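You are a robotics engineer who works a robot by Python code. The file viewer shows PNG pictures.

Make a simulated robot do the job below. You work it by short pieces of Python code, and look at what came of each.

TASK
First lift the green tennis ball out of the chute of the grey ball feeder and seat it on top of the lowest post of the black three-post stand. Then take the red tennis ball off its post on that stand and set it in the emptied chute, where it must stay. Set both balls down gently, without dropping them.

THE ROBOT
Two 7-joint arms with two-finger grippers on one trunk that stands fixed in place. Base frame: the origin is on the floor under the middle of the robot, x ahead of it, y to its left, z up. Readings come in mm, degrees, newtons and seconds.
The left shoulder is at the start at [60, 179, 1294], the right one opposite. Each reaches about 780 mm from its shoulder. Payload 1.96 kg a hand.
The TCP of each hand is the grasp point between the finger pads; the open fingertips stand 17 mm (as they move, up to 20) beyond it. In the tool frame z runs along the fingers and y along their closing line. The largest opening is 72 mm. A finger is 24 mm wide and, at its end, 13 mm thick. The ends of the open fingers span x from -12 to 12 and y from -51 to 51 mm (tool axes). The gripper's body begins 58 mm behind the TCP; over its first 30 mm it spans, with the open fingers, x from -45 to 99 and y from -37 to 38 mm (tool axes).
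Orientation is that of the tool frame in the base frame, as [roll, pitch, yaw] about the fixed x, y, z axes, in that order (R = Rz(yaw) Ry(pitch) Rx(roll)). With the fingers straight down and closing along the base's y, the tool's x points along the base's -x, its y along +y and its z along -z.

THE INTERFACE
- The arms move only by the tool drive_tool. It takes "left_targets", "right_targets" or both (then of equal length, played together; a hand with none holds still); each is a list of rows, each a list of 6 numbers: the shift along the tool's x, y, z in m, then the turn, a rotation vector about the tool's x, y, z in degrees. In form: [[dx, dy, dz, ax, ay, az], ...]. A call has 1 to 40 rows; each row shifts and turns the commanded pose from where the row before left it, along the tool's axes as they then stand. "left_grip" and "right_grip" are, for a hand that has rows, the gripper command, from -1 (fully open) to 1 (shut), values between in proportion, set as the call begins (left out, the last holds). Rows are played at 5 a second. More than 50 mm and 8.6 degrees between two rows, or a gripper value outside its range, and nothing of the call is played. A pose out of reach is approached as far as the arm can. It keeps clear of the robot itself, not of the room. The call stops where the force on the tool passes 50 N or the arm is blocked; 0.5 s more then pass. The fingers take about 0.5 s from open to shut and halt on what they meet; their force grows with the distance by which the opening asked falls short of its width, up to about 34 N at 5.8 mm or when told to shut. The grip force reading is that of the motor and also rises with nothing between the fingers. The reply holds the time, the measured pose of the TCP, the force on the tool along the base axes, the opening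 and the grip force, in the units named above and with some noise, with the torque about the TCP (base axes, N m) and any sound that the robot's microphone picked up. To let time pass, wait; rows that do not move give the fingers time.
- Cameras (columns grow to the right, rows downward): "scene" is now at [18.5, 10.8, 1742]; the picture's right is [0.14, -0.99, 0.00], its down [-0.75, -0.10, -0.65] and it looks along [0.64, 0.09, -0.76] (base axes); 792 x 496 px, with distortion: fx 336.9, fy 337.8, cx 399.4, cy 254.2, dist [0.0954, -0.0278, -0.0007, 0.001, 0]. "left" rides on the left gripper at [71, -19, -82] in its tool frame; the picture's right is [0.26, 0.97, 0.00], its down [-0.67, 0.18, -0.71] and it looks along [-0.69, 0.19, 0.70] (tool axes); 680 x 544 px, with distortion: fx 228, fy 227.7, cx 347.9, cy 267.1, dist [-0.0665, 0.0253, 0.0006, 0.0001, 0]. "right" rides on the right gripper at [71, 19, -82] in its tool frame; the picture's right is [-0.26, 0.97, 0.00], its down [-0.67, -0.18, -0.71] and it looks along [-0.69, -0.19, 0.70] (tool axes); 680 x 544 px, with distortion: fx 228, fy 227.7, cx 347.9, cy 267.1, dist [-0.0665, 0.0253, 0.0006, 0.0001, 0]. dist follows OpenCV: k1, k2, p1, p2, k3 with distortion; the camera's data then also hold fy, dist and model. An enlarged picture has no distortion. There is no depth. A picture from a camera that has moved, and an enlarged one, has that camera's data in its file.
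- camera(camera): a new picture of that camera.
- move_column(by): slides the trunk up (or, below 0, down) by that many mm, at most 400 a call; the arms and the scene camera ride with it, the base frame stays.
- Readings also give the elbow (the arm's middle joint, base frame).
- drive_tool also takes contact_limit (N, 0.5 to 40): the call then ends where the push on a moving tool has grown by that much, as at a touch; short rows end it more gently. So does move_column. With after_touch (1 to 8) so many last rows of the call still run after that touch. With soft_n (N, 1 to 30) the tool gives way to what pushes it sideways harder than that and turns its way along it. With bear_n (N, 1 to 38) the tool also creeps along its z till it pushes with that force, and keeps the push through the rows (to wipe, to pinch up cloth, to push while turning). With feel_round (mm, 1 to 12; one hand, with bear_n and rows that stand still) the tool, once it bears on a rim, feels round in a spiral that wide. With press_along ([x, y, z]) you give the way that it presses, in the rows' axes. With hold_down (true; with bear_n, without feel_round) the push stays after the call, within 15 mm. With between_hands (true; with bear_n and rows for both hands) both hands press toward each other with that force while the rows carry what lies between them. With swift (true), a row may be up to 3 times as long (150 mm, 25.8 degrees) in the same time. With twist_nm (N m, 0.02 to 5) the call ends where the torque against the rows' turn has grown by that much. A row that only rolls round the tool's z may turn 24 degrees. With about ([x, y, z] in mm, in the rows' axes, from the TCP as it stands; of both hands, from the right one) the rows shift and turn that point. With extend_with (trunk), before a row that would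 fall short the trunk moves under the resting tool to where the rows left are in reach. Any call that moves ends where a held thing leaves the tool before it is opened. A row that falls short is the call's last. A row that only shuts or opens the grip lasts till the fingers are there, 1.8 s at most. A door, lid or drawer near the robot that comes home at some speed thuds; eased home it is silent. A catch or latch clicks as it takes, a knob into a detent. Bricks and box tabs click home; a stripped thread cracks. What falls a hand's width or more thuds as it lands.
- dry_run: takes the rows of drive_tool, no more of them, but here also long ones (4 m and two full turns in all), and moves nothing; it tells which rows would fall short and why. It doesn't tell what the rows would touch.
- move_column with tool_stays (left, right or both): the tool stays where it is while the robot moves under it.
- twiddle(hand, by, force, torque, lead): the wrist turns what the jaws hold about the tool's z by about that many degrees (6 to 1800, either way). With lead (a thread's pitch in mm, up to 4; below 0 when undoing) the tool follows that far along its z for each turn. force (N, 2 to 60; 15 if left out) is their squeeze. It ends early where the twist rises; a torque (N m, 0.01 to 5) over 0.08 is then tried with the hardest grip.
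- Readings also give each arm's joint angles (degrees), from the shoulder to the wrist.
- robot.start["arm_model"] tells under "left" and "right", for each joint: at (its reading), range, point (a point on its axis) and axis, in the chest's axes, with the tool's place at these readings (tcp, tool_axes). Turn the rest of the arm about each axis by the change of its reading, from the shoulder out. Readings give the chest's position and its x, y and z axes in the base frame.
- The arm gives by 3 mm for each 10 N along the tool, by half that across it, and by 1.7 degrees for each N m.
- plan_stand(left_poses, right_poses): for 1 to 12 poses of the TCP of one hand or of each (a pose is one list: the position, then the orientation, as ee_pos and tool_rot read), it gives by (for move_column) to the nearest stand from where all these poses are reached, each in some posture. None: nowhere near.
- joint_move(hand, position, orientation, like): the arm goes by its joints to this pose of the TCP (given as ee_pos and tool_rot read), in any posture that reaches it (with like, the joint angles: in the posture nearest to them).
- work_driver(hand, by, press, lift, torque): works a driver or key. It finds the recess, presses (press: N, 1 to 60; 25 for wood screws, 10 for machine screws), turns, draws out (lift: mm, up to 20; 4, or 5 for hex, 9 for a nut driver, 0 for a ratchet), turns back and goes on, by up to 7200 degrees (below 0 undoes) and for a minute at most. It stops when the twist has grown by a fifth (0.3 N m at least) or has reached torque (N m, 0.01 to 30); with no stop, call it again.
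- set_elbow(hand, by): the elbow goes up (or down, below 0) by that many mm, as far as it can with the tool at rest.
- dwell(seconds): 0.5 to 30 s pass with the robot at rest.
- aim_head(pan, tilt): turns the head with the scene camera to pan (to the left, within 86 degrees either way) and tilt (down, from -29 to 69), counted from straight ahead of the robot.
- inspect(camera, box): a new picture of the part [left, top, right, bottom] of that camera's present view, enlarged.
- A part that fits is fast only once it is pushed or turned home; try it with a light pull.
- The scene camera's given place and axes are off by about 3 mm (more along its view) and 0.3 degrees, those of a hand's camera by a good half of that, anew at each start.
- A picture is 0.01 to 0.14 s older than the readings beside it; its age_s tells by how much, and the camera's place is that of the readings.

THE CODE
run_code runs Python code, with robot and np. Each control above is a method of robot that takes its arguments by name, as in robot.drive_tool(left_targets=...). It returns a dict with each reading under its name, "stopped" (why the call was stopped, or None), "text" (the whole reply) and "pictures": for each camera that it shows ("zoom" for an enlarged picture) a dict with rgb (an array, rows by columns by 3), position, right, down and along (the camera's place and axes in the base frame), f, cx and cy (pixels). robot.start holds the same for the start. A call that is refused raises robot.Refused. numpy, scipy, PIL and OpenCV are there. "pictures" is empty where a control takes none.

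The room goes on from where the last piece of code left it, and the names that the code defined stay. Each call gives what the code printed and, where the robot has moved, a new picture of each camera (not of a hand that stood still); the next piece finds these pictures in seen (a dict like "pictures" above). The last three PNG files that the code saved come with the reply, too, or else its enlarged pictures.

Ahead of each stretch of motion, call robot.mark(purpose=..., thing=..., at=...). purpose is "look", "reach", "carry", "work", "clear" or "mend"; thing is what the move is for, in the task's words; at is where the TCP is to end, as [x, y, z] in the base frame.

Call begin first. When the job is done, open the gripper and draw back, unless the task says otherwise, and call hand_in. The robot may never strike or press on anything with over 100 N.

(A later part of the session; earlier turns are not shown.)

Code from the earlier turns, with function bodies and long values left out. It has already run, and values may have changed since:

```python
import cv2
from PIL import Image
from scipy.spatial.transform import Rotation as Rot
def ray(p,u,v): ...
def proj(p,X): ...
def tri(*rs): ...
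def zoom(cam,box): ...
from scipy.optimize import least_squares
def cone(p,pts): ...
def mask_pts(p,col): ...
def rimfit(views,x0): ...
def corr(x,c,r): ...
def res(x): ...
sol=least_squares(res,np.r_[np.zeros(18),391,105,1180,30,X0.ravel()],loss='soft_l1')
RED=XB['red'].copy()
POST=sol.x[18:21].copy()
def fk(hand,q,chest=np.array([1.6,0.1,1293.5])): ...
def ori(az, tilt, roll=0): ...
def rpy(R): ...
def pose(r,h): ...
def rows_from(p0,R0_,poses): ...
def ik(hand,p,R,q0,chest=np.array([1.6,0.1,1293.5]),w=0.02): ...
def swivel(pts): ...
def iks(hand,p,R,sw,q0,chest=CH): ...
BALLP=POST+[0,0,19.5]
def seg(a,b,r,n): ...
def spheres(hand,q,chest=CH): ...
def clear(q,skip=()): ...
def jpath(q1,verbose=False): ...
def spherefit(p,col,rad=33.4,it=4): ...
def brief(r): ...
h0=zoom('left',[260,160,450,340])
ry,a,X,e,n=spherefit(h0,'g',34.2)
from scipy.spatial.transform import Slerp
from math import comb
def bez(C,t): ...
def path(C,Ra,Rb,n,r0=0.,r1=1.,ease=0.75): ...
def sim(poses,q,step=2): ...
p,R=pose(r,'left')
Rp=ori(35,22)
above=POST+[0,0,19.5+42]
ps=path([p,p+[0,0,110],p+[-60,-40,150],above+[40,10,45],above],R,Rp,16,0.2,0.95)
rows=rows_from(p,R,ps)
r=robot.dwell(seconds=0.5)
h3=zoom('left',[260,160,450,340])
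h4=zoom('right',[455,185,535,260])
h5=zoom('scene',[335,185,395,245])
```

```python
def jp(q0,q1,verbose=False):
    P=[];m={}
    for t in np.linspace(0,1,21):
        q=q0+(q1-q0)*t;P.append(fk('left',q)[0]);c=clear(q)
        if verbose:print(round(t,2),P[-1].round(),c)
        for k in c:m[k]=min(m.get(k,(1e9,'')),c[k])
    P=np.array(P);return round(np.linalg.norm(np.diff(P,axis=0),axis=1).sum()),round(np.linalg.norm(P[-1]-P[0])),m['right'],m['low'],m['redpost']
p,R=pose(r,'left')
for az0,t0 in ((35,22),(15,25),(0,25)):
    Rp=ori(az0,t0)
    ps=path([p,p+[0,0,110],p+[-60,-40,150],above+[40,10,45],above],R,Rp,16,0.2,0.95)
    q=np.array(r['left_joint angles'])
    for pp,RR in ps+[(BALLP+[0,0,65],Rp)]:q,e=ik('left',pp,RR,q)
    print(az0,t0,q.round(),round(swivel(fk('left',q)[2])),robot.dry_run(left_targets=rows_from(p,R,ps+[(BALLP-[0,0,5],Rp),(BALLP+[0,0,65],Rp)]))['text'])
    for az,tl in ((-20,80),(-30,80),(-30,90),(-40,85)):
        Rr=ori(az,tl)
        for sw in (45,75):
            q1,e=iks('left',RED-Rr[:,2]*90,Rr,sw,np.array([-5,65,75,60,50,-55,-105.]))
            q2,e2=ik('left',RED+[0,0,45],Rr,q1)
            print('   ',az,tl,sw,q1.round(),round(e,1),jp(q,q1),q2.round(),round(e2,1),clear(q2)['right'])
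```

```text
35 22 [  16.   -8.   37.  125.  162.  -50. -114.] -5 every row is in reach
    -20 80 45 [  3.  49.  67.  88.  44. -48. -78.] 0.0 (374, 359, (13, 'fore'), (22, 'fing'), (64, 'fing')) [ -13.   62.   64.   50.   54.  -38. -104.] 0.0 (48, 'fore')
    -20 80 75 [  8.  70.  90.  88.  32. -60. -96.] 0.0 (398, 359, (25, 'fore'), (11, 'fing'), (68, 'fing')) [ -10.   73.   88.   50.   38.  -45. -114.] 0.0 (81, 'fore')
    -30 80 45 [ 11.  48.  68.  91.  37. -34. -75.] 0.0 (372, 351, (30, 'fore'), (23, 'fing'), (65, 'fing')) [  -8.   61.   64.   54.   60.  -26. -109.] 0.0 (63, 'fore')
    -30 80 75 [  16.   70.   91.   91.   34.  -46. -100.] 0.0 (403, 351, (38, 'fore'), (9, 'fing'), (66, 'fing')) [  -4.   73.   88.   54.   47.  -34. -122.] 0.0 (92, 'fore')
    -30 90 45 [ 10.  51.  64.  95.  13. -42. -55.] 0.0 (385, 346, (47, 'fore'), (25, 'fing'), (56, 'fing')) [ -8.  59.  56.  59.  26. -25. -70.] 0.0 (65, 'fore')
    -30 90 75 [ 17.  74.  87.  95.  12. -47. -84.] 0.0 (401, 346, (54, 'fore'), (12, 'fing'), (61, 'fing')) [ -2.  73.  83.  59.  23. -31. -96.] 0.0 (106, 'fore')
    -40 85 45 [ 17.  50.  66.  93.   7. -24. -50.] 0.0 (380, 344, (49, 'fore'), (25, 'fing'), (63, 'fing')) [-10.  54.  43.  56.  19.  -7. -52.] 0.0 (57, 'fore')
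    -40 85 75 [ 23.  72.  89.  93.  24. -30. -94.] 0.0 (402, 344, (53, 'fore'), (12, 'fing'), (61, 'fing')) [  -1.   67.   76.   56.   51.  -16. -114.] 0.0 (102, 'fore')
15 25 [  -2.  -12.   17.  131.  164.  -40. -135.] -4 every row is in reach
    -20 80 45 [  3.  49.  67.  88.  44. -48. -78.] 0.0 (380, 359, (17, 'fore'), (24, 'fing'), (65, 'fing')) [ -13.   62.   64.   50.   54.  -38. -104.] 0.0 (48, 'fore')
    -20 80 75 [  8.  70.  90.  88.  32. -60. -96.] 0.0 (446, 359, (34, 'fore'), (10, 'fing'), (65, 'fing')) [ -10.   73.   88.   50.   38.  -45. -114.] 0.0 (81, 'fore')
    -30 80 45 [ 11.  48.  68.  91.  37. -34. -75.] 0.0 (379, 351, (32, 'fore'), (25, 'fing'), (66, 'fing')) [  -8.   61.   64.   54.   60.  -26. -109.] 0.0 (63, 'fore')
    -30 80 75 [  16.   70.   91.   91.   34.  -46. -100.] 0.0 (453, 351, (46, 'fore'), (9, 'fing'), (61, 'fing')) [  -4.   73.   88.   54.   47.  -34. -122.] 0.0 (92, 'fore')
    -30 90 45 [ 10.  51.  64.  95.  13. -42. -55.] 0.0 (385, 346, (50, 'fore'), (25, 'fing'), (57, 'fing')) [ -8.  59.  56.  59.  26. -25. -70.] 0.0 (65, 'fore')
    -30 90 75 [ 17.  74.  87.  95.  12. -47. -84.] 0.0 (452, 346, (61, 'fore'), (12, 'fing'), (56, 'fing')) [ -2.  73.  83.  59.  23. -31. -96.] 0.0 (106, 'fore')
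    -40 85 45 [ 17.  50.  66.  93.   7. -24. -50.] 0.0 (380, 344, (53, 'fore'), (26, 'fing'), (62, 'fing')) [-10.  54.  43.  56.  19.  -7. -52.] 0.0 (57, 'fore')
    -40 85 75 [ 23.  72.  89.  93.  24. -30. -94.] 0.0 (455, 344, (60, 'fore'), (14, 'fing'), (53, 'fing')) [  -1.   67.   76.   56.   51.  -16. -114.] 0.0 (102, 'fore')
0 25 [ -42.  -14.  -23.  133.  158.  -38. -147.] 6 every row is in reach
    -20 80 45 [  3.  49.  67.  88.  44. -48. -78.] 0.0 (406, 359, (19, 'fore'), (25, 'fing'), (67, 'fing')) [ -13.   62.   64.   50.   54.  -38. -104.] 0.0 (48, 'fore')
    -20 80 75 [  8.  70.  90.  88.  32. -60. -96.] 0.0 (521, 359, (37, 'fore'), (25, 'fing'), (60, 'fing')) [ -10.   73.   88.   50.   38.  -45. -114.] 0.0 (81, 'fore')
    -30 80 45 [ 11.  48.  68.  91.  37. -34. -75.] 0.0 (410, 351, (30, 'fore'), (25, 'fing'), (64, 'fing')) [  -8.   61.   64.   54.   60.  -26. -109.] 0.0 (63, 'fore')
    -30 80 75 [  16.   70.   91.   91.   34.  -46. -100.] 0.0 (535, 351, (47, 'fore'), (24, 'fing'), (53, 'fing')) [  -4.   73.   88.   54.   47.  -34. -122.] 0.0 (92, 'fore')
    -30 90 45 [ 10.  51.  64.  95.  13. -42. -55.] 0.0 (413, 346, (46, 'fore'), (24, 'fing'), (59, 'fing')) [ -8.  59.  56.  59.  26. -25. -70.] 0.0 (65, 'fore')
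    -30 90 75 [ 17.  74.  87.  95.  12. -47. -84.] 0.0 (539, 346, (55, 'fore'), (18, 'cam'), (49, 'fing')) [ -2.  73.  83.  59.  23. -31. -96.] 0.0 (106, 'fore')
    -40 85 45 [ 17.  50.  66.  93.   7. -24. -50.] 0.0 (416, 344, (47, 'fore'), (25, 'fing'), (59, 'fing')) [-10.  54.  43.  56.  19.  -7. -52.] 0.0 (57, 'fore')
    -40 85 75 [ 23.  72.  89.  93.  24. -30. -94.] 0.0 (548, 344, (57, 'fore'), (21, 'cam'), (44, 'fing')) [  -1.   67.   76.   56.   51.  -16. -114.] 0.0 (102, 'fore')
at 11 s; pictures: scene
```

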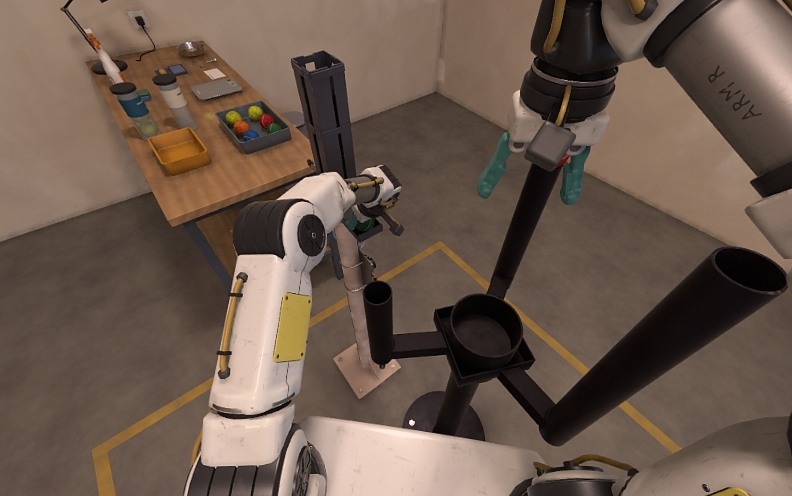

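```python
Rp=ori(35,22)
pG=np.array([638.7,184.9,1145.7]);RG=ori(45.07,29.95)
ps=path([pG,pG+[0,0,110],pG+[-60,-40,150],above+[40,10,45],above],RG,Rp,16,0.2,0.95)
robot.mark(purpose='carry',thing='green tennis ball',at=[float(x) for x in BALLP.round(1)])
r=robot.drive_tool(left_targets=rows_from(pG,RG,ps))
brief(r);print(above)
k1=zoom('left',[250,110,460,340])
k2=zoom('right',[420,60,550,170])
k3=zoom('scene',[335,235,425,325])
for i,p_ in enumerate((k1,k2,k3)):
    Image.fromarray((255*(p_['rgb']/255.)**0.6).astype(np.uint8)).save(f'k{i}.png')
```

```text
t 11.4 stop stopped in row 3 (left hand): the held thing left the tool; the commanded pose is now the measured one p [637.4, 184.8, 1162.7] rot [179.8, 29.8, -135.1] F [-0.4, 0.5, -0.5] open 57.7 ff 4.7 q [8.1, 49.9, 24.1, 71.8, 125.6, -53.0, -98.7] elb [287.6, 197.0, 1443.5] chest [2.9, 0.0, 1293.7]
    left joints allow a turn about the tool's z of : [80.0, -290.0]
    stopped in row 3 (left hand) : the held thing left the tool; the commanded pose is now the measured one
[ 389.69827139  103.47286867 1246.16118043]
at 11 s; pictures: scene, left, k0.png, k1.png, k2.png
```

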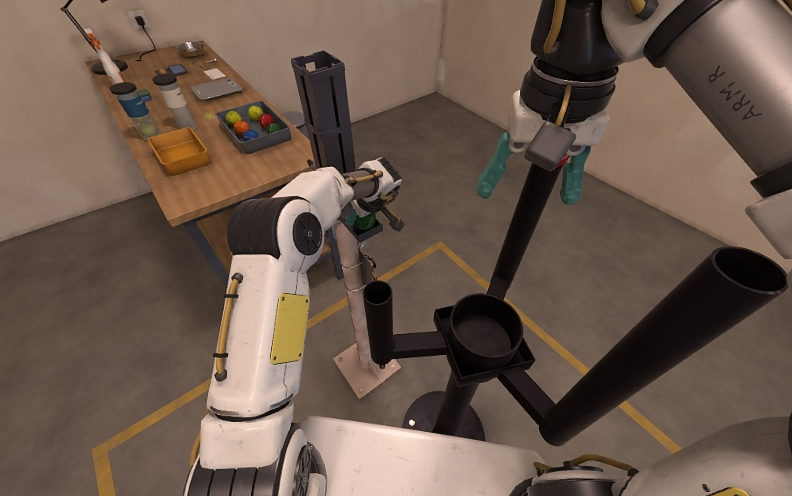

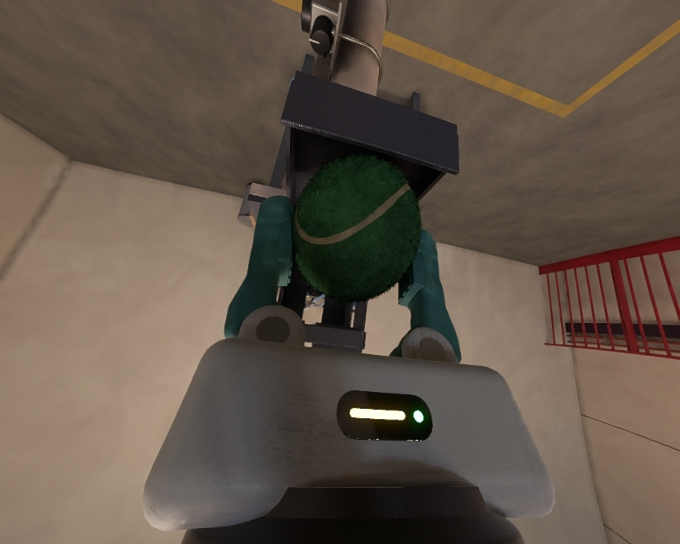

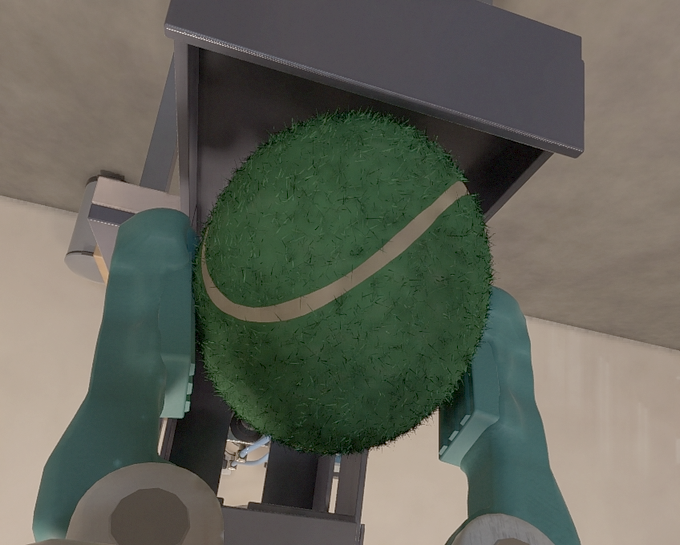

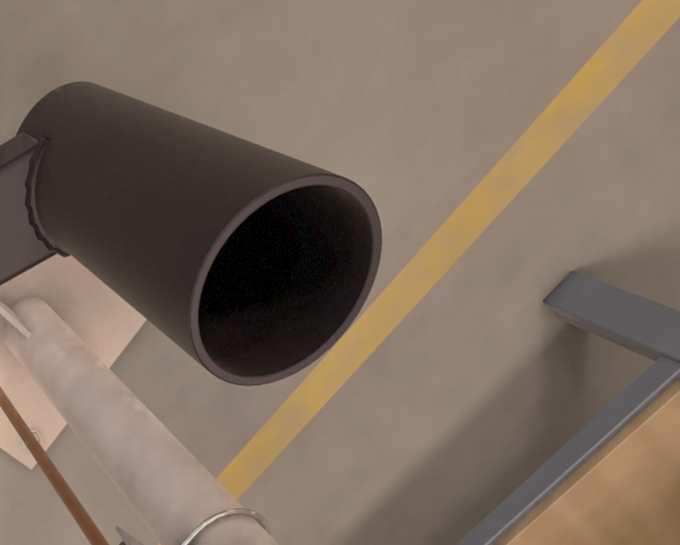

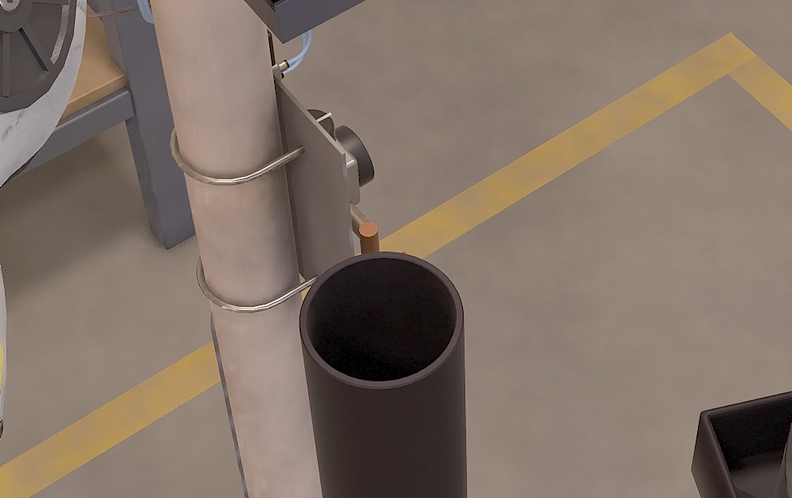

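```python
c=robot.camera(camera='left');print(c['text'])
m1=zoom('left',[250,110,460,340])
m2=zoom('right',[462,190,532,260])
m3=zoom('scene',[335,190,395,245])
def circ(p,X,rad,im,col=(255,0,0)):
    w=X-p['position'];D=np.linalg.norm(w);w=w/D;a=np.cross(w,[0,0,1.]);a/=np.linalg.norm(a);b=np.cross(w,a);k=rad/np.sqrt(1-(rad/D)**2)
    for t in np.linspace(0,2*np.pi,60):
        u=proj(p,X+k*(a*np.cos(t)+b*np.sin(t)));cv2.circle(im,(int(round(u[0])),int(round(u[1]))),1,col,-1)
def fix(p,c):
    p=dict(p);Rr=Rot.from_rotvec(np.radians(sol.x[c*6+3:c*6+6]))
    p['position']=p['position']+sol.x[c*6:c*6+3]
    for k in('right','down','along'):p[k]=Rr.apply(p[k])
    return p
G0=np.array([638.3,185.2,1145])
for i,p_ in enumerate((m1,fix(m2,1),fix(m3,0))):
    im=(255*(p_['rgb']/255.)**0.6).astype(np.uint8).copy();circ(p_,G0,33.8,im);Image.fromarray(im).save(f'm{i}.png')
```

```text
taken
at 11 s; pictures: m0.png, m1.png, m2.png
```

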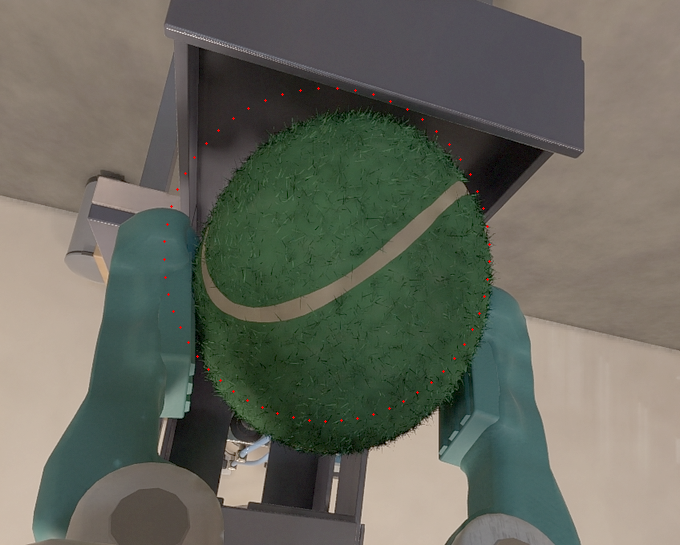

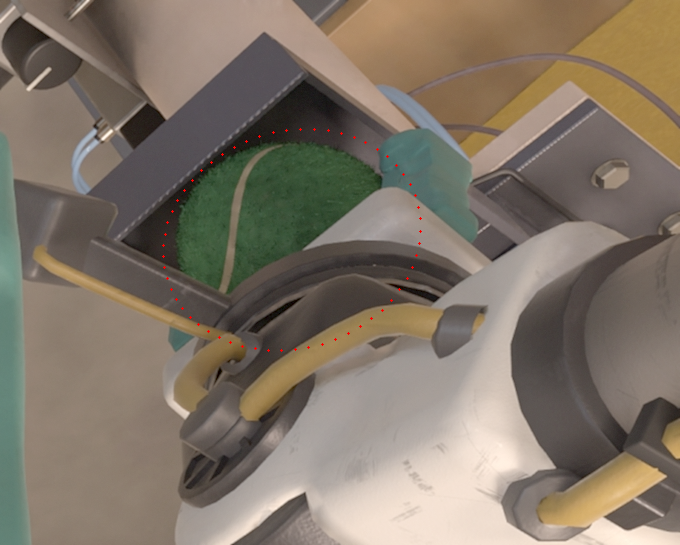

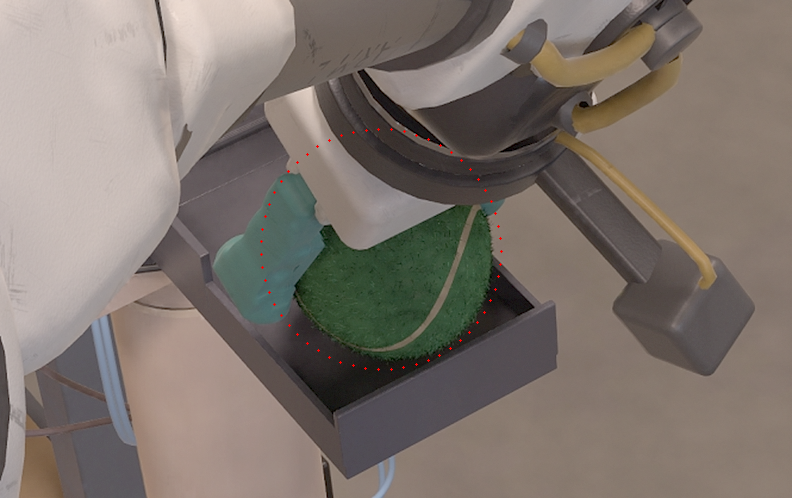

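```python
p,R=pose(r,'left')
tgt=np.array([638.7,185.2,1144.5])
robot.mark(purpose='mend',thing='green tennis ball',at=[float(x) for x in tgt])
p1=p+[0,0,-6]
r=robot.drive_tool(left_targets=rows_from(p,R,[(p1,R)]));brief(r)
r=robot.drive_tool(left_targets=rows_from(p1,R,[(p1,R),(p1,R)]+[(p1+(tgt-p1)*t,R) for t in(1/3,2/3,1)]),left_grip=-1);brief(r)
n0=zoom('left',[260,160,450,340])
p,R=pose(r,'left')
ry,a,X,e,n=spherefit(n0,'g',34.2);print('ball',X,R.T@(X-p),e,n)
```

```text
t 12.0 stop None p [637.3, 184.3, 1154.8] rot [179.7, 29.7, -135.1] F [0.3, 0.4, -1.3] open 57.3 ff 3.7 q [7.9, 50.7, 23.8, 71.6, 125.1, -52.6, -98.2] elb [288.3, 194.7, 1439.3] chest [3.1, 0.1, 1293.7]
    left joints allow a turn about the tool's z of : [80.0, -280.0]
t 14.0 stop None p [637.8, 184.4, 1145.3] rot [179.7, 29.7, -135.1] F [-0.3, -1.5, 2.2] open 72.0 ff 0.0 q [7.7, 51.9, 23.5, 71.4, 124.4, -51.8, -97.4] elb [292.2, 196.9, 1436.0] chest [2.2, -0.4, 1293.7]
    left joints allow a turn about the tool's z of : [80.0, -280.0]
ball [ 635.00199506  181.92138206 1147.53235149] [ 2.13528171  0.23915865 -3.7867066 ] 0.2778776209453043 24
at 14 s; pictures: scene, left, 066_zoom.png
```

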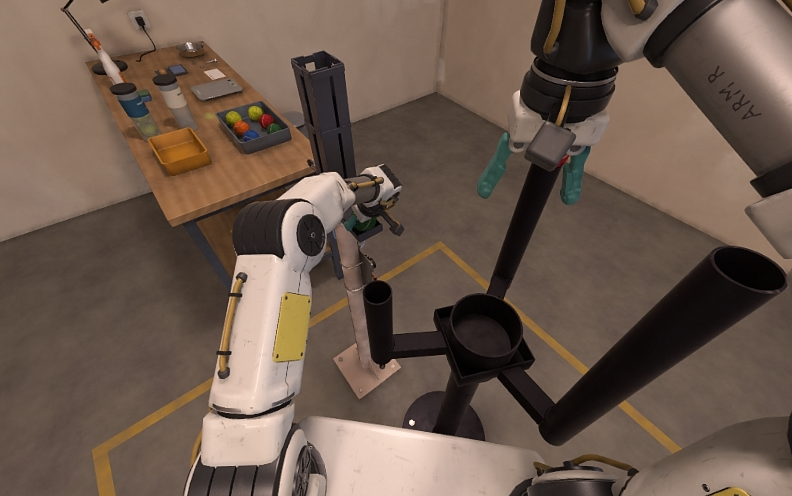

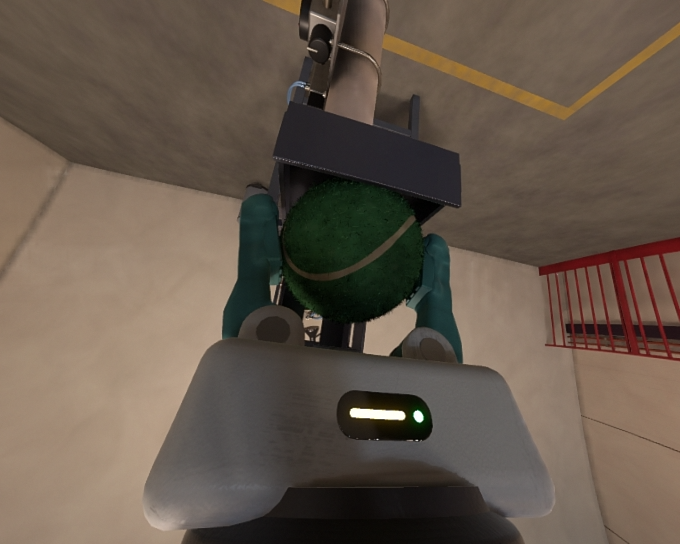

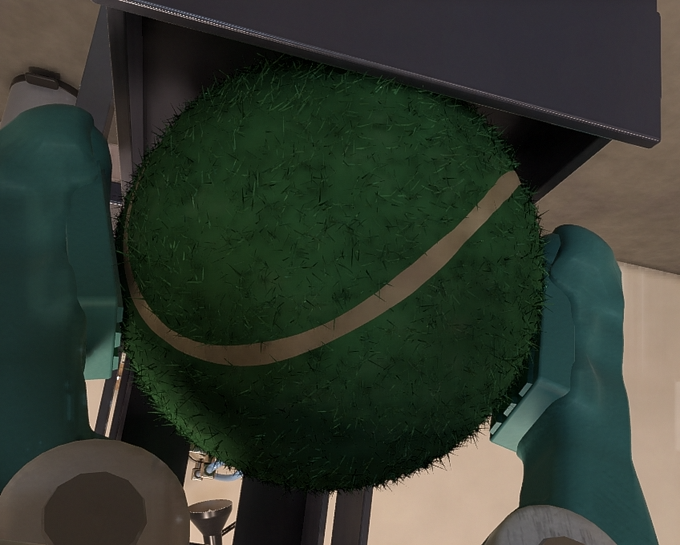

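```python
r=robot.drive_tool(left_targets=[[0]*6],left_grip=1);brief(r)
n1=zoom('left',[260,160,450,340])
r=robot.dwell(seconds=0.5);brief(r)
n2=zoom('left',[260,160,450,340])
```

```text
t 15.3 stop None p [639.1, 185.5, 1145.5] rot [179.7, 29.8, -135.1] F [-0.4, -0.1, 0.1] open 45.7 ff 20.6 q [7.7, 52.0, 23.5, 71.5, 124.2, -51.7, -97.3] elb [292.2, 196.9, 1436.0] chest [3.1, 0.1, 1293.7]
    left_mean force : [-0.09, -0.13, 0.7]
    right_mean force : [-0.18, -0.05, 0.03]
    left joints allow a turn about the tool's z of : [80.0, -280.0]
t 15.8 stop None p [639.1, 185.2, 1145.6] rot [179.6, 29.8, -135.3] F [0.3, 0.1, 0.0] open 41.6 ff 31.3 q [7.7, 52.1, 23.6, 71.3, 124.3, -51.9, -97.4] elb [291.1, 195.1, 1432.7] chest [3.0, 0.0, 1293.7]
    left_mean force : [-0.36, 0.29, 0.08]
    right_mean force : [0.37, 0.25, 0.1]
at 16 s; pictures: scene, left, 069_zoom.png, 071_zoom.png
```

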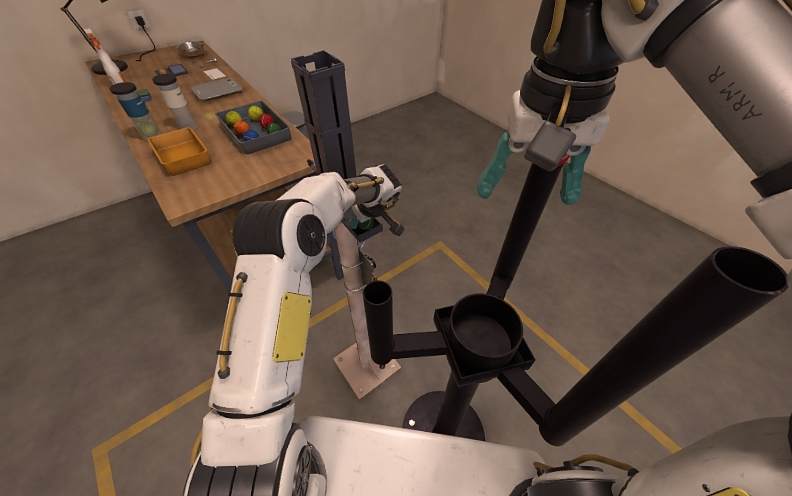

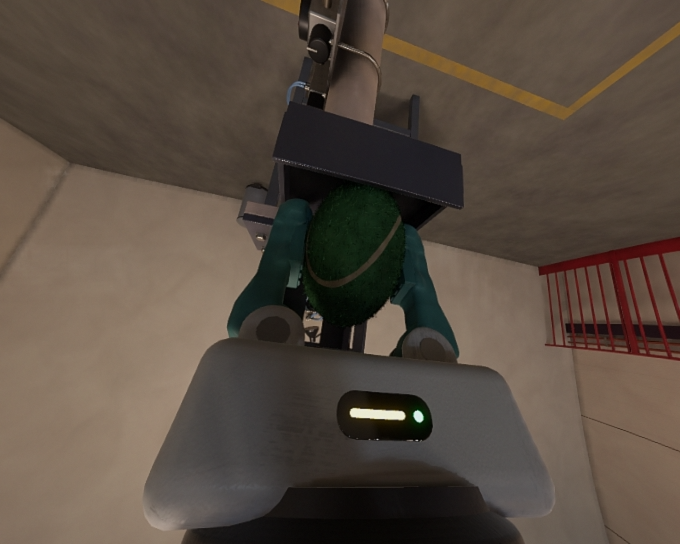

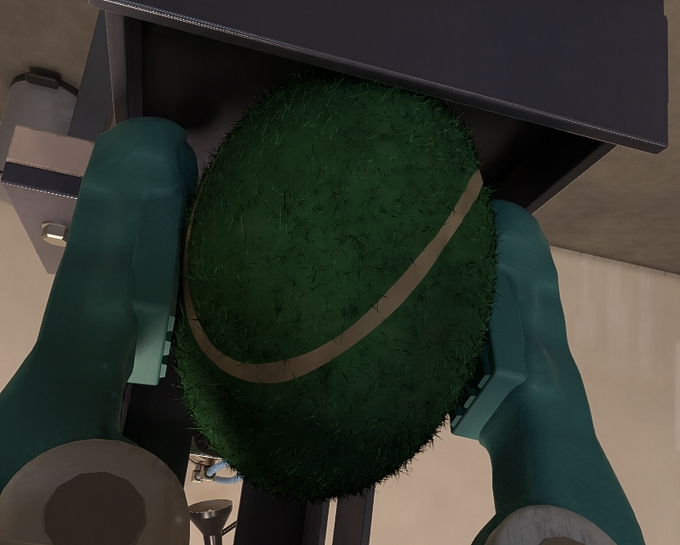

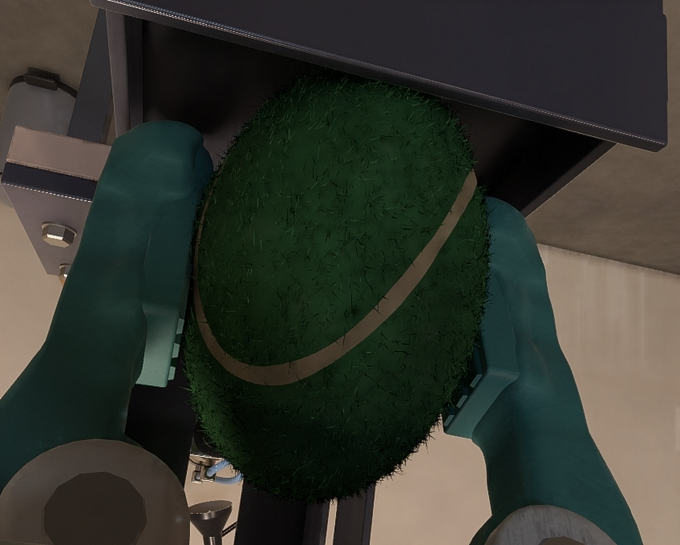

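```python
robot.mark(purpose='carry',thing='green tennis ball',at=[float(x) for x in BALLP.round(1)])
pc=np.array([638.9,185.2,1145.3]);Rc=Rot.from_euler('xyz',[179.7,29.8,-135.15],degrees=True).as_matrix()
ps=[(pc+[0,0,z],Rc) for z in (3,9,16,22)]
r=robot.drive_tool(left_targets=rows_from(pc,Rc,ps));brief(r)
pc=ps[-1][0]
n3=zoom('left',[260,160,450,340])
```

```text
t 17.0 stop None p [639.1, 183.7, 1165.9] rot [179.6, 29.8, -135.3] F [-0.7, -0.1, 0.5] open 41.6 ff 30.7 q [8.4, 50.1, 25.0, 70.9, 125.4, -54.1, -99.2] elb [288.2, 198.3, 1443.3] chest [2.9, 0.0, 1293.7]
    left joints allow a turn about the tool's z of : [70.0, -290.0]
at 17 s; pictures: scene, left, 074_zoom.png
```

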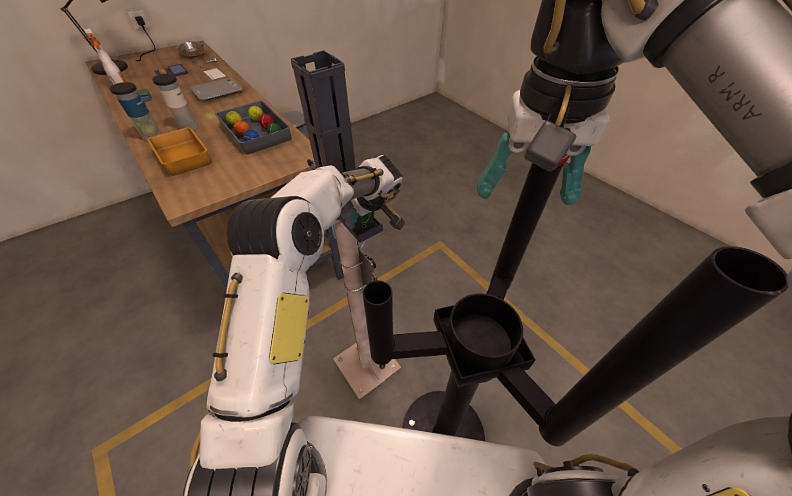

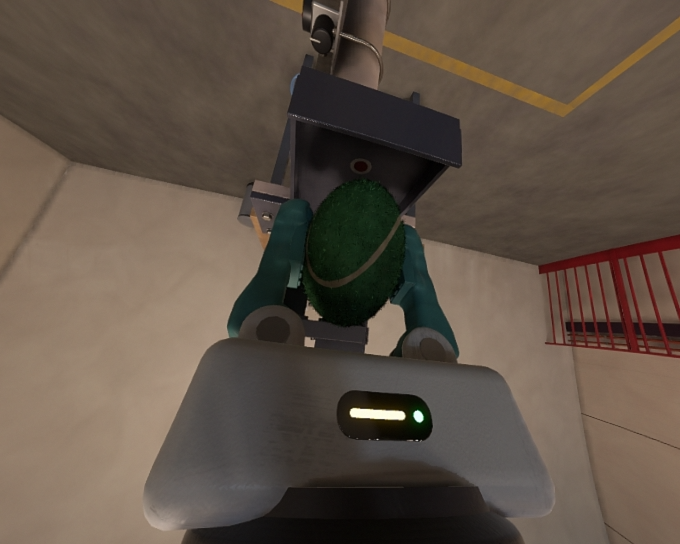

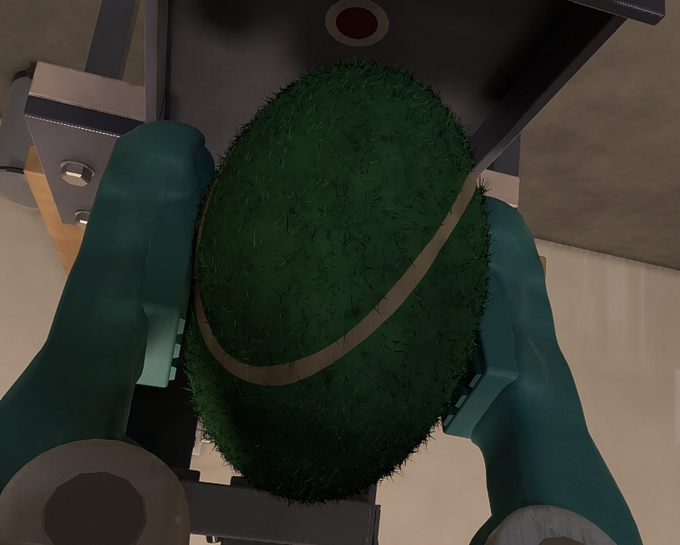

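```python
ps=path([pc,pc+[0,0,85],pc+[-60,-40,128],above+[40,10,45],above],Rc,Rp,16,0.1,0.95)
r=robot.drive_tool(left_targets=rows_from(pc,Rc,ps))
brief(r);print(above)
pc,Rc=ps[-1]
k1=zoom('left',[250,90,460,340])
k2=zoom('right',[420,60,550,170])
k3=zoom('scene',[335,235,425,325])
def ring(p,C,rad,im,col=(255,0,0)):
    for t in np.linspace(0,2*np.pi,60):
        u=proj(p,C+rad*np.array([np.cos(t),np.sin(t),0]));cv2.circle(im,(int(round(u[0])),int(round(u[1]))),1,col,-1)
for i,p_ in enumerate((k1,fix(k2,1),fix(k3,0))):
    im=(255*(p_['rgb']/255.)**0.6).astype(np.uint8).copy();ring(p_,POST,29.6,im);Image.fromarray(im).save(f'k{i}.png')
```

```text
t 20.6 stop None p [388.0, 102.6, 1245.0] rot [179.8, 22.1, -145.0] F [-0.7, 0.8, -1.1] open 41.6 ff 31.0 q [21.6, -6.1, 43.3, 128.0, 159.9, -45.9, -110.2] elb [64.3, 153.6, 1565.6] chest [0.8, 0.8, 1292.9]
    left joints allow a turn about the tool's z of : [60.0, -280.0]
[ 389.69827139  103.47286867 1246.16118043]
at 21 s; pictures: scene, left, k0.png, k1.png, k2.png
```

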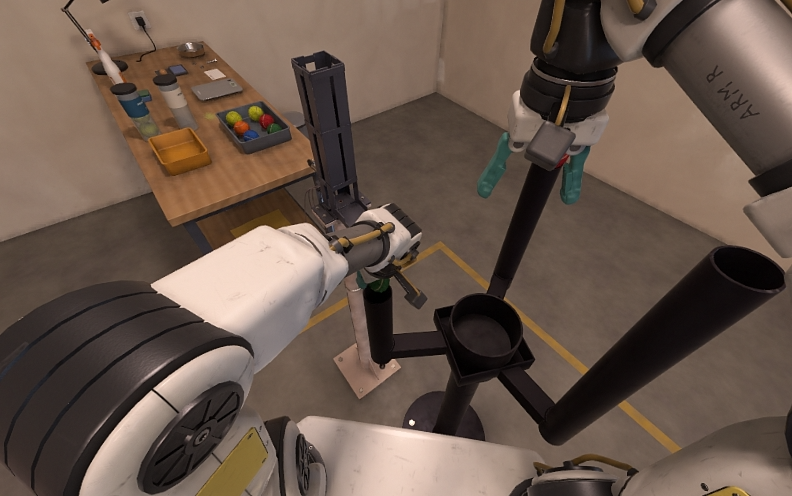

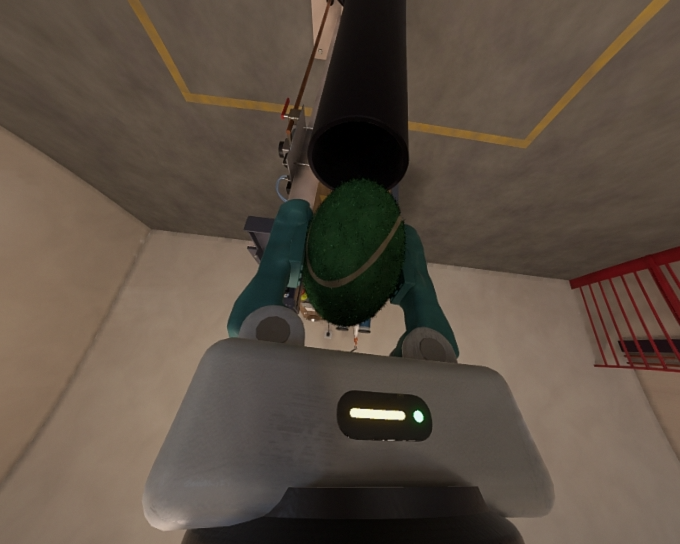

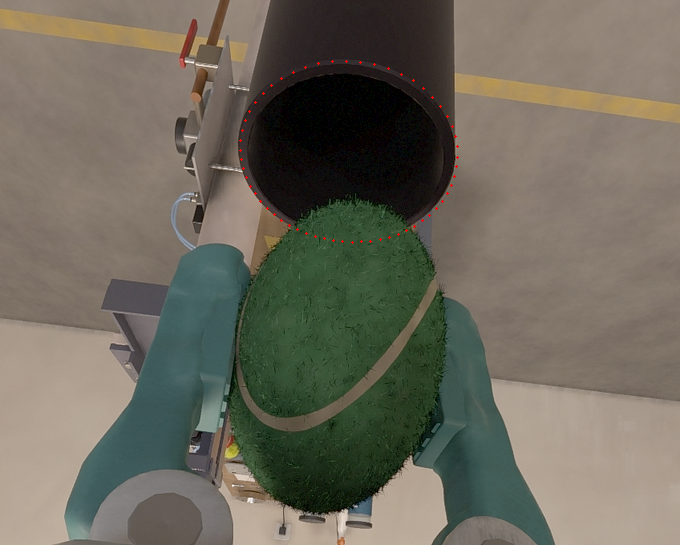

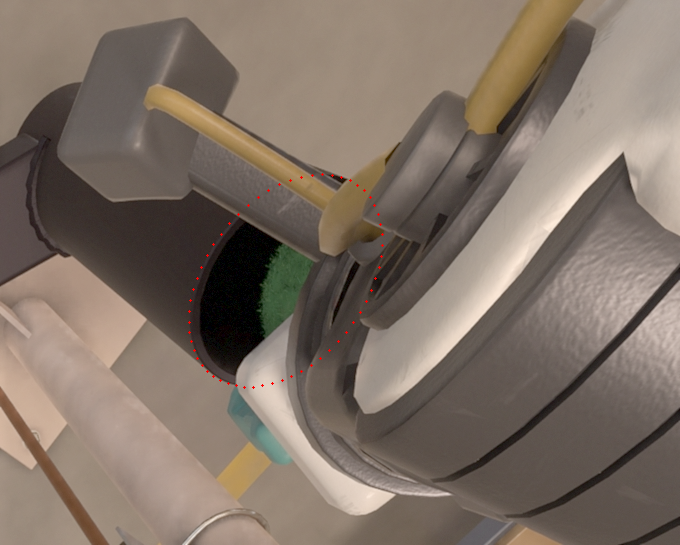

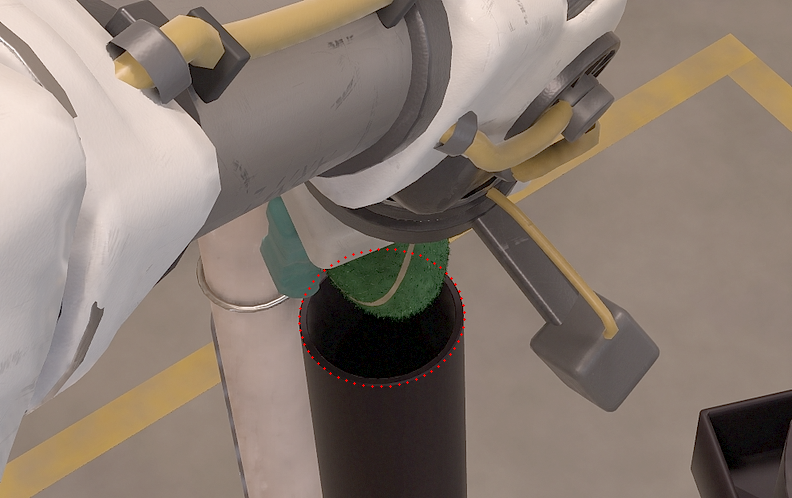

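```python
dz=np.cumsum([5]*6+[3.5,2.5,1.5,1.2,1.2,1,1,1])
ps=[(pc+np.array([2.2,1.3,0])*min(1,z/30)-[0,0,z],Rc) for z in dz]
r=robot.drive_tool(left_targets=rows_from(pc,Rc,ps),contact_limit=3);brief(r);print(r['left_torque'],ps[-1][0])
k1=zoom('left',[250,110,460,340])
k3=zoom('scene',[335,245,425,325])
for i,p_ in enumerate((k1,fix(k3,0))):
    im=(255*(p_['rgb']/255.)**0.6).astype(np.uint8).copy();Image.fromarray(im).save(f'k{i}.png')
```

```text
t 23.2 stop stopped in row 11 (left hand): the force on the tool changed by as much as was asked; the commanded pose now lies on the row's line, as far along as the tool got p [392.0, 105.0, 1208.3] rot [179.9, 22.1, -144.9] F [-0.1, -1.2, -0.1] open 41.6 ff 30.6 q [21.4, 0.6, 44.4, 130.6, 150.1, -40.8, -100.5] elb [91.0, 166.3, 1564.0] chest [0.9, 0.8, 1292.8]
    left joints allow a turn about the tool's z of : [70.0, -270.0]
    stopped in row 11 (left hand) : the force on the tool changed by as much as was asked; the commanded pose now lies on the row's line, as far along as the tool got
[0.0, 0.0, 0.02] [ 391.89827139  104.77286867 1203.26118043]
at 23 s; pictures: scene, left, k0.png, k1.png
```

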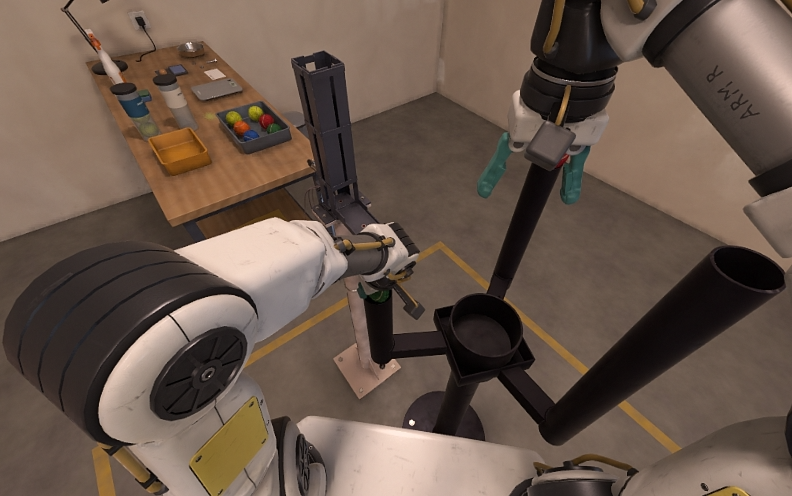

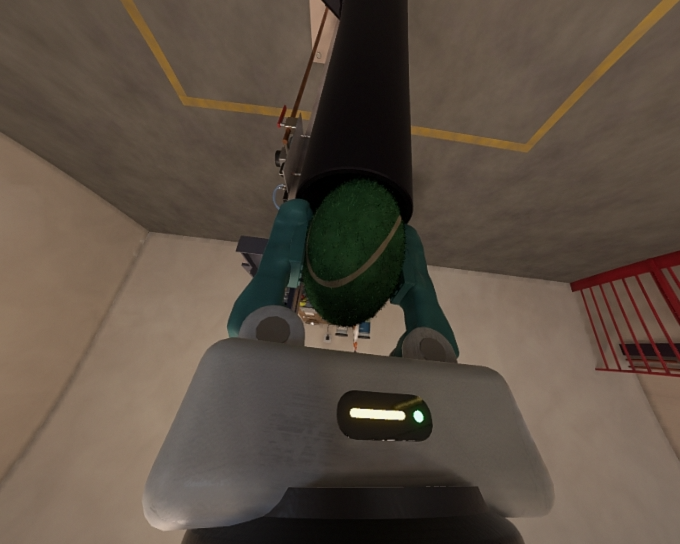

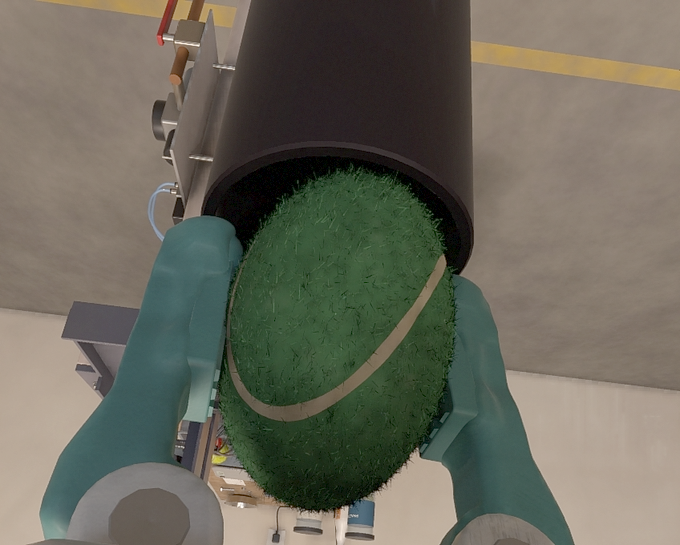

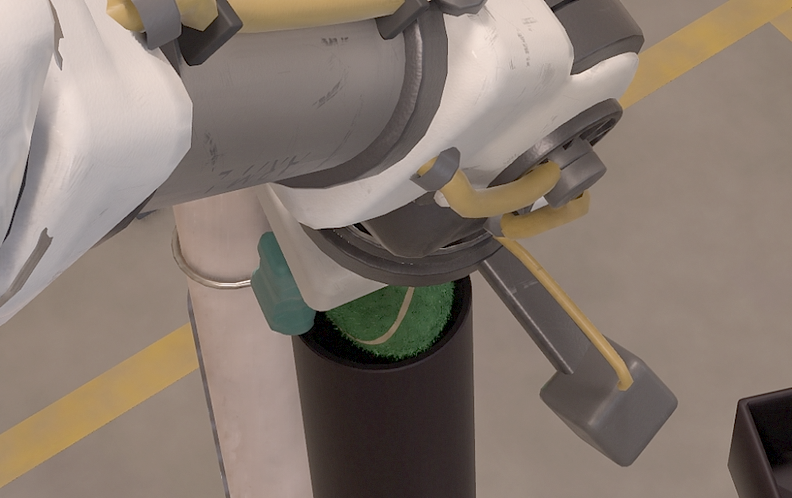

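```python
p,R=pose(r,'left')
def rimfix(pic,pts,x0,rad=29.7):
    def f(x):
        T=np.linspace(0,2*np.pi,720);U=np.array([proj(pic,x+rad*np.array([np.cos(t),np.sin(t),0])) for t in T]).astype(np.float32)
        return [cv2.pointPolygonTest(U,(float(a),float(b)),True) for a,b in pts]
    z=least_squares(f,x0,diff_step=1e-4);return z.x,z.fun.round(1)
C,e=rimfix(k1,[(202,212),(228,173),(275,149),(335,140),(400,151),(448,182),(473,230),(466,263)],POST)
print(C,e,'rim - tcp',C-p)
def ellfit(pic,pts,p,R,rad=33.8):
    def f(x):
        A=np.diag([1/rad,1/x[3],1/rad]);out=[]
        for q_ in pts:
            o,d=ray(pic,*q_);o=A@(R.T@(o-p)-x[:3]);d=A@R.T@d;d/=np.linalg.norm(d);out.append((np.linalg.norm(np.cross(o,d))-1)*rad)
        return out+[x[1]*0.5]
    z=least_squares(f,[0,0,0,24]);return z.x.round(1),z.fun.round(1)
x,e=ellfit(k1,[(355,167),(300,181),(260,222),(228,310),(222,400),(245,470),(315,510),(380,490),(430,425),(456,320),(442,228),(405,183)],p,R)
print(x,e,'ball - rim',p+R@x[:3]-C)
```

```text
[ 389.63428656  104.230515   1185.35644354] [-2.2  1.8  2.1 -0.3 -2.5 -0.4  0.9  0.5] rim - tcp [ -2.36571344  -0.769485   -22.94355646]
[ 3.7  1.  -3.5 21.7] [-0.5  0.6  0.7 -0.8 -0.2  0.3 -0.4  0.3  0.1 -0.1  0.2 -0.4  0.5] ball - rim [-2.08838603 -1.14610665 24.79598905]
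at 23 s; pictures: none, as the robot has not moved
```

```python
ps=[(p,R)]*2+[(p+np.array([-0.5,-0.2,-4])*t,R) for t in (0.1,0.4,0.7,1)]
r=robot.drive_tool(left_targets=rows_from(p,R,ps),left_grip=-0.76,contact_limit=4);brief(r)
k1=zoom('left',[250,110,460,340])
up=np.array([376,93,1272.])
robot.mark(purpose='clear',thing='green tennis ball',at=[float(x) for x in up])
r=robot.drive_tool(left_targets=[[0]*6],left_grip=-1);brief(r)
k2=zoom('left',[250,110,460,340])
```

```text
t 25.2 stop None p [389.8, 103.9, 1204.1] rot [179.9, 22.0, -144.9] F [0.8, 0.1, -0.7] open 63.7 ff 0.1 q [21.2, 1.2, 44.4, 131.2, 148.9, -40.2, -99.1] elb [99.6, 166.8, 1564.3] chest [0.8, 0.9, 1292.9]
    left joints allow a turn about the tool's z of : [70.0, -270.0]
t 25.9 stop None p [390.0, 103.5, 1204.3] rot [179.8, 22.0, -145.0] F [-0.4, -0.4, 0.2] open 71.5 ff 0.1 q [21.1, 1.3, 44.4, 131.0, 148.9, -40.4, -99.1] elb [98.1, 167.9, 1564.3] chest [0.9, 0.9, 1292.9]
    left_mean force : [-0.04, -0.09, 0.05]
    right_mean force : [0.05, -0.11, -0.09]
    left joints allow a turn about the tool's z of : [70.0, -270.0]
at 26 s; pictures: scene, left, 086_zoom.png, 088_zoom.png
```

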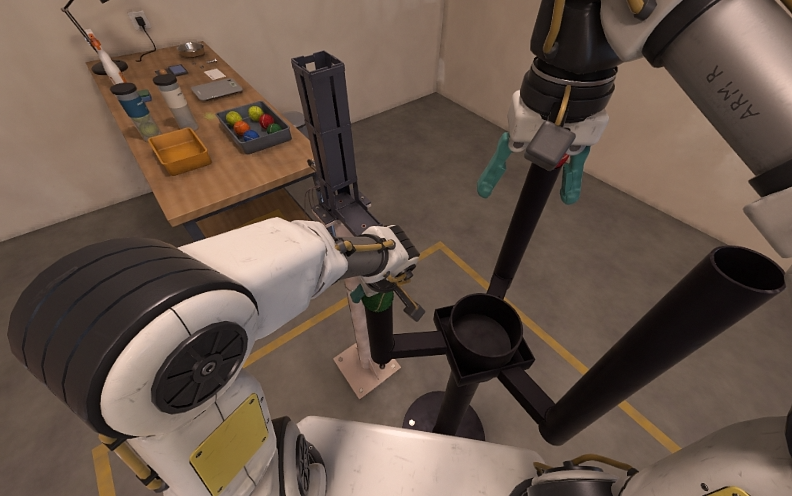

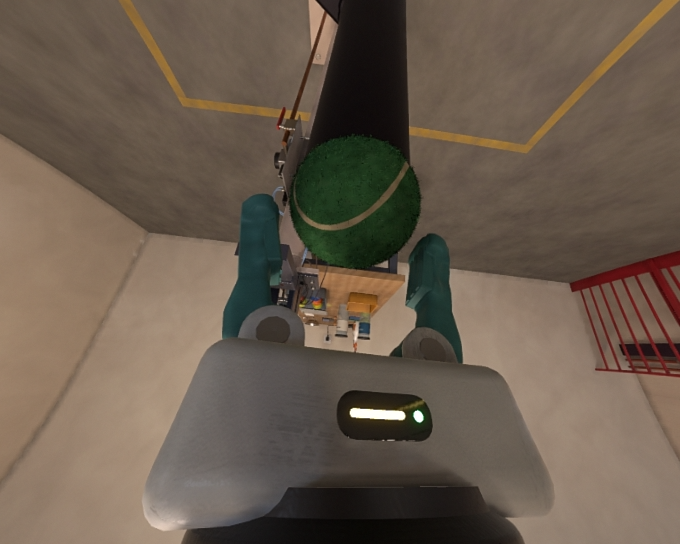

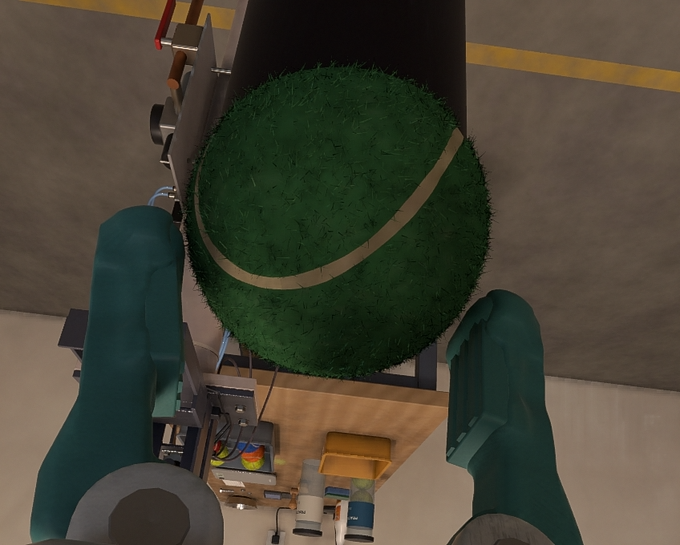

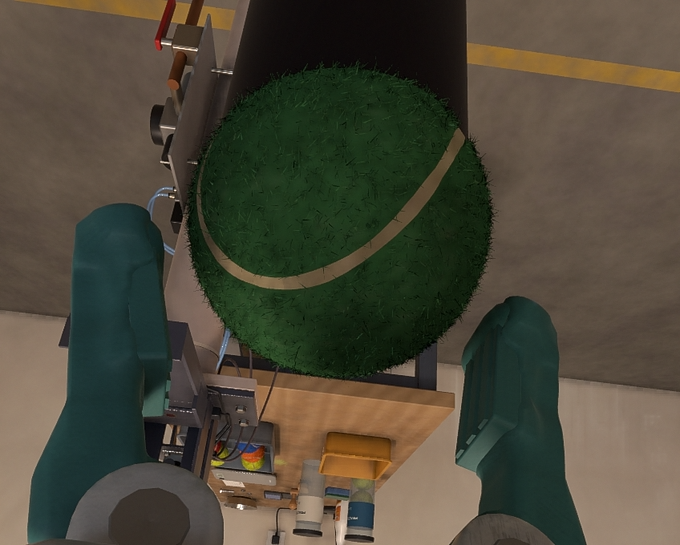

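```python
p,R=pose(r,'left')
ry,a,X,e,n=spherefit(k2,'g',34.2);print('ball',X,R.T@(X-p),e,n, 'rel rim',X-POST)
m2=zoom('right',[430,70,530,160])
m3=zoom('scene',[340,255,420,335])
for i,p_ in enumerate((k2,fix(m2,1),fix(m3,0))):
    im=(255*(p_['rgb']/255.)**0.6).astype(np.uint8).copy();ring(p_,POST,29.6,im);circ(p_,BALLP,33.5,im,(255,255,0));Image.fromarray(im).save(f'm{i}.png')
print(r['text'])
```

```text
ball [ 390.57115969  106.2215886  1174.79063273] [ 9.17323492  1.80362015 28.12711752] 0.06466028441750299 42 rel rim [ 0.8728883   2.74871993 -9.8705477 ]
t: 25.9
left_ee_pos: [390.0, 103.5, 1204.3]
left_tool_rot: [179.8, 22.0, -145.0]
left_wrist_force: [-0.4, -0.4, 0.2]
left_mean force: [-0.04, -0.09, 0.05]
left_torque: [-0.03, 0.02, -0.04]
left_opening: 71.5
left_finger_force: 0.1
left_joint angles: [21.1, 1.3, 44.4, 131.0, 148.9, -40.4, -99.1]
left_elbow: [98.1, 167.9, 1564.3]
right_ee_pos: [329.9, -87.5, 1517.6]
right_tool_rot: [179.9, -0.1, 180.0]
right_wrist_force: [-0.3, -0.5, 0.0]
right_mean force: [0.05, -0.11, -0.09]
right_torque: [0.0, -0.03, -0.02]
right_opening: 72.3
right_finger_force: 0.1
right_joint angles: [-97.7, -17.7, -57.4, 76.4, 163.9, -112.6, -144.7]
right_elbow: [96.0, -236.9, 1556.0]
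left joints allow a turn about the tool's z of: [70.0, -270.0]
trunk travel left (down, up): [-838.0, 152.0]
chest position: [0.9, 0.9, 1292.9]
chest axes: [[1.0, 0.0, -0.001], [0.0, 1.0, 0.0002], [0.001, -0.0002, 1.0]]
head pan, tilt: [7.8, 49.5]
at 26 s; pictures: m0.png, m1.png, m2.png
```

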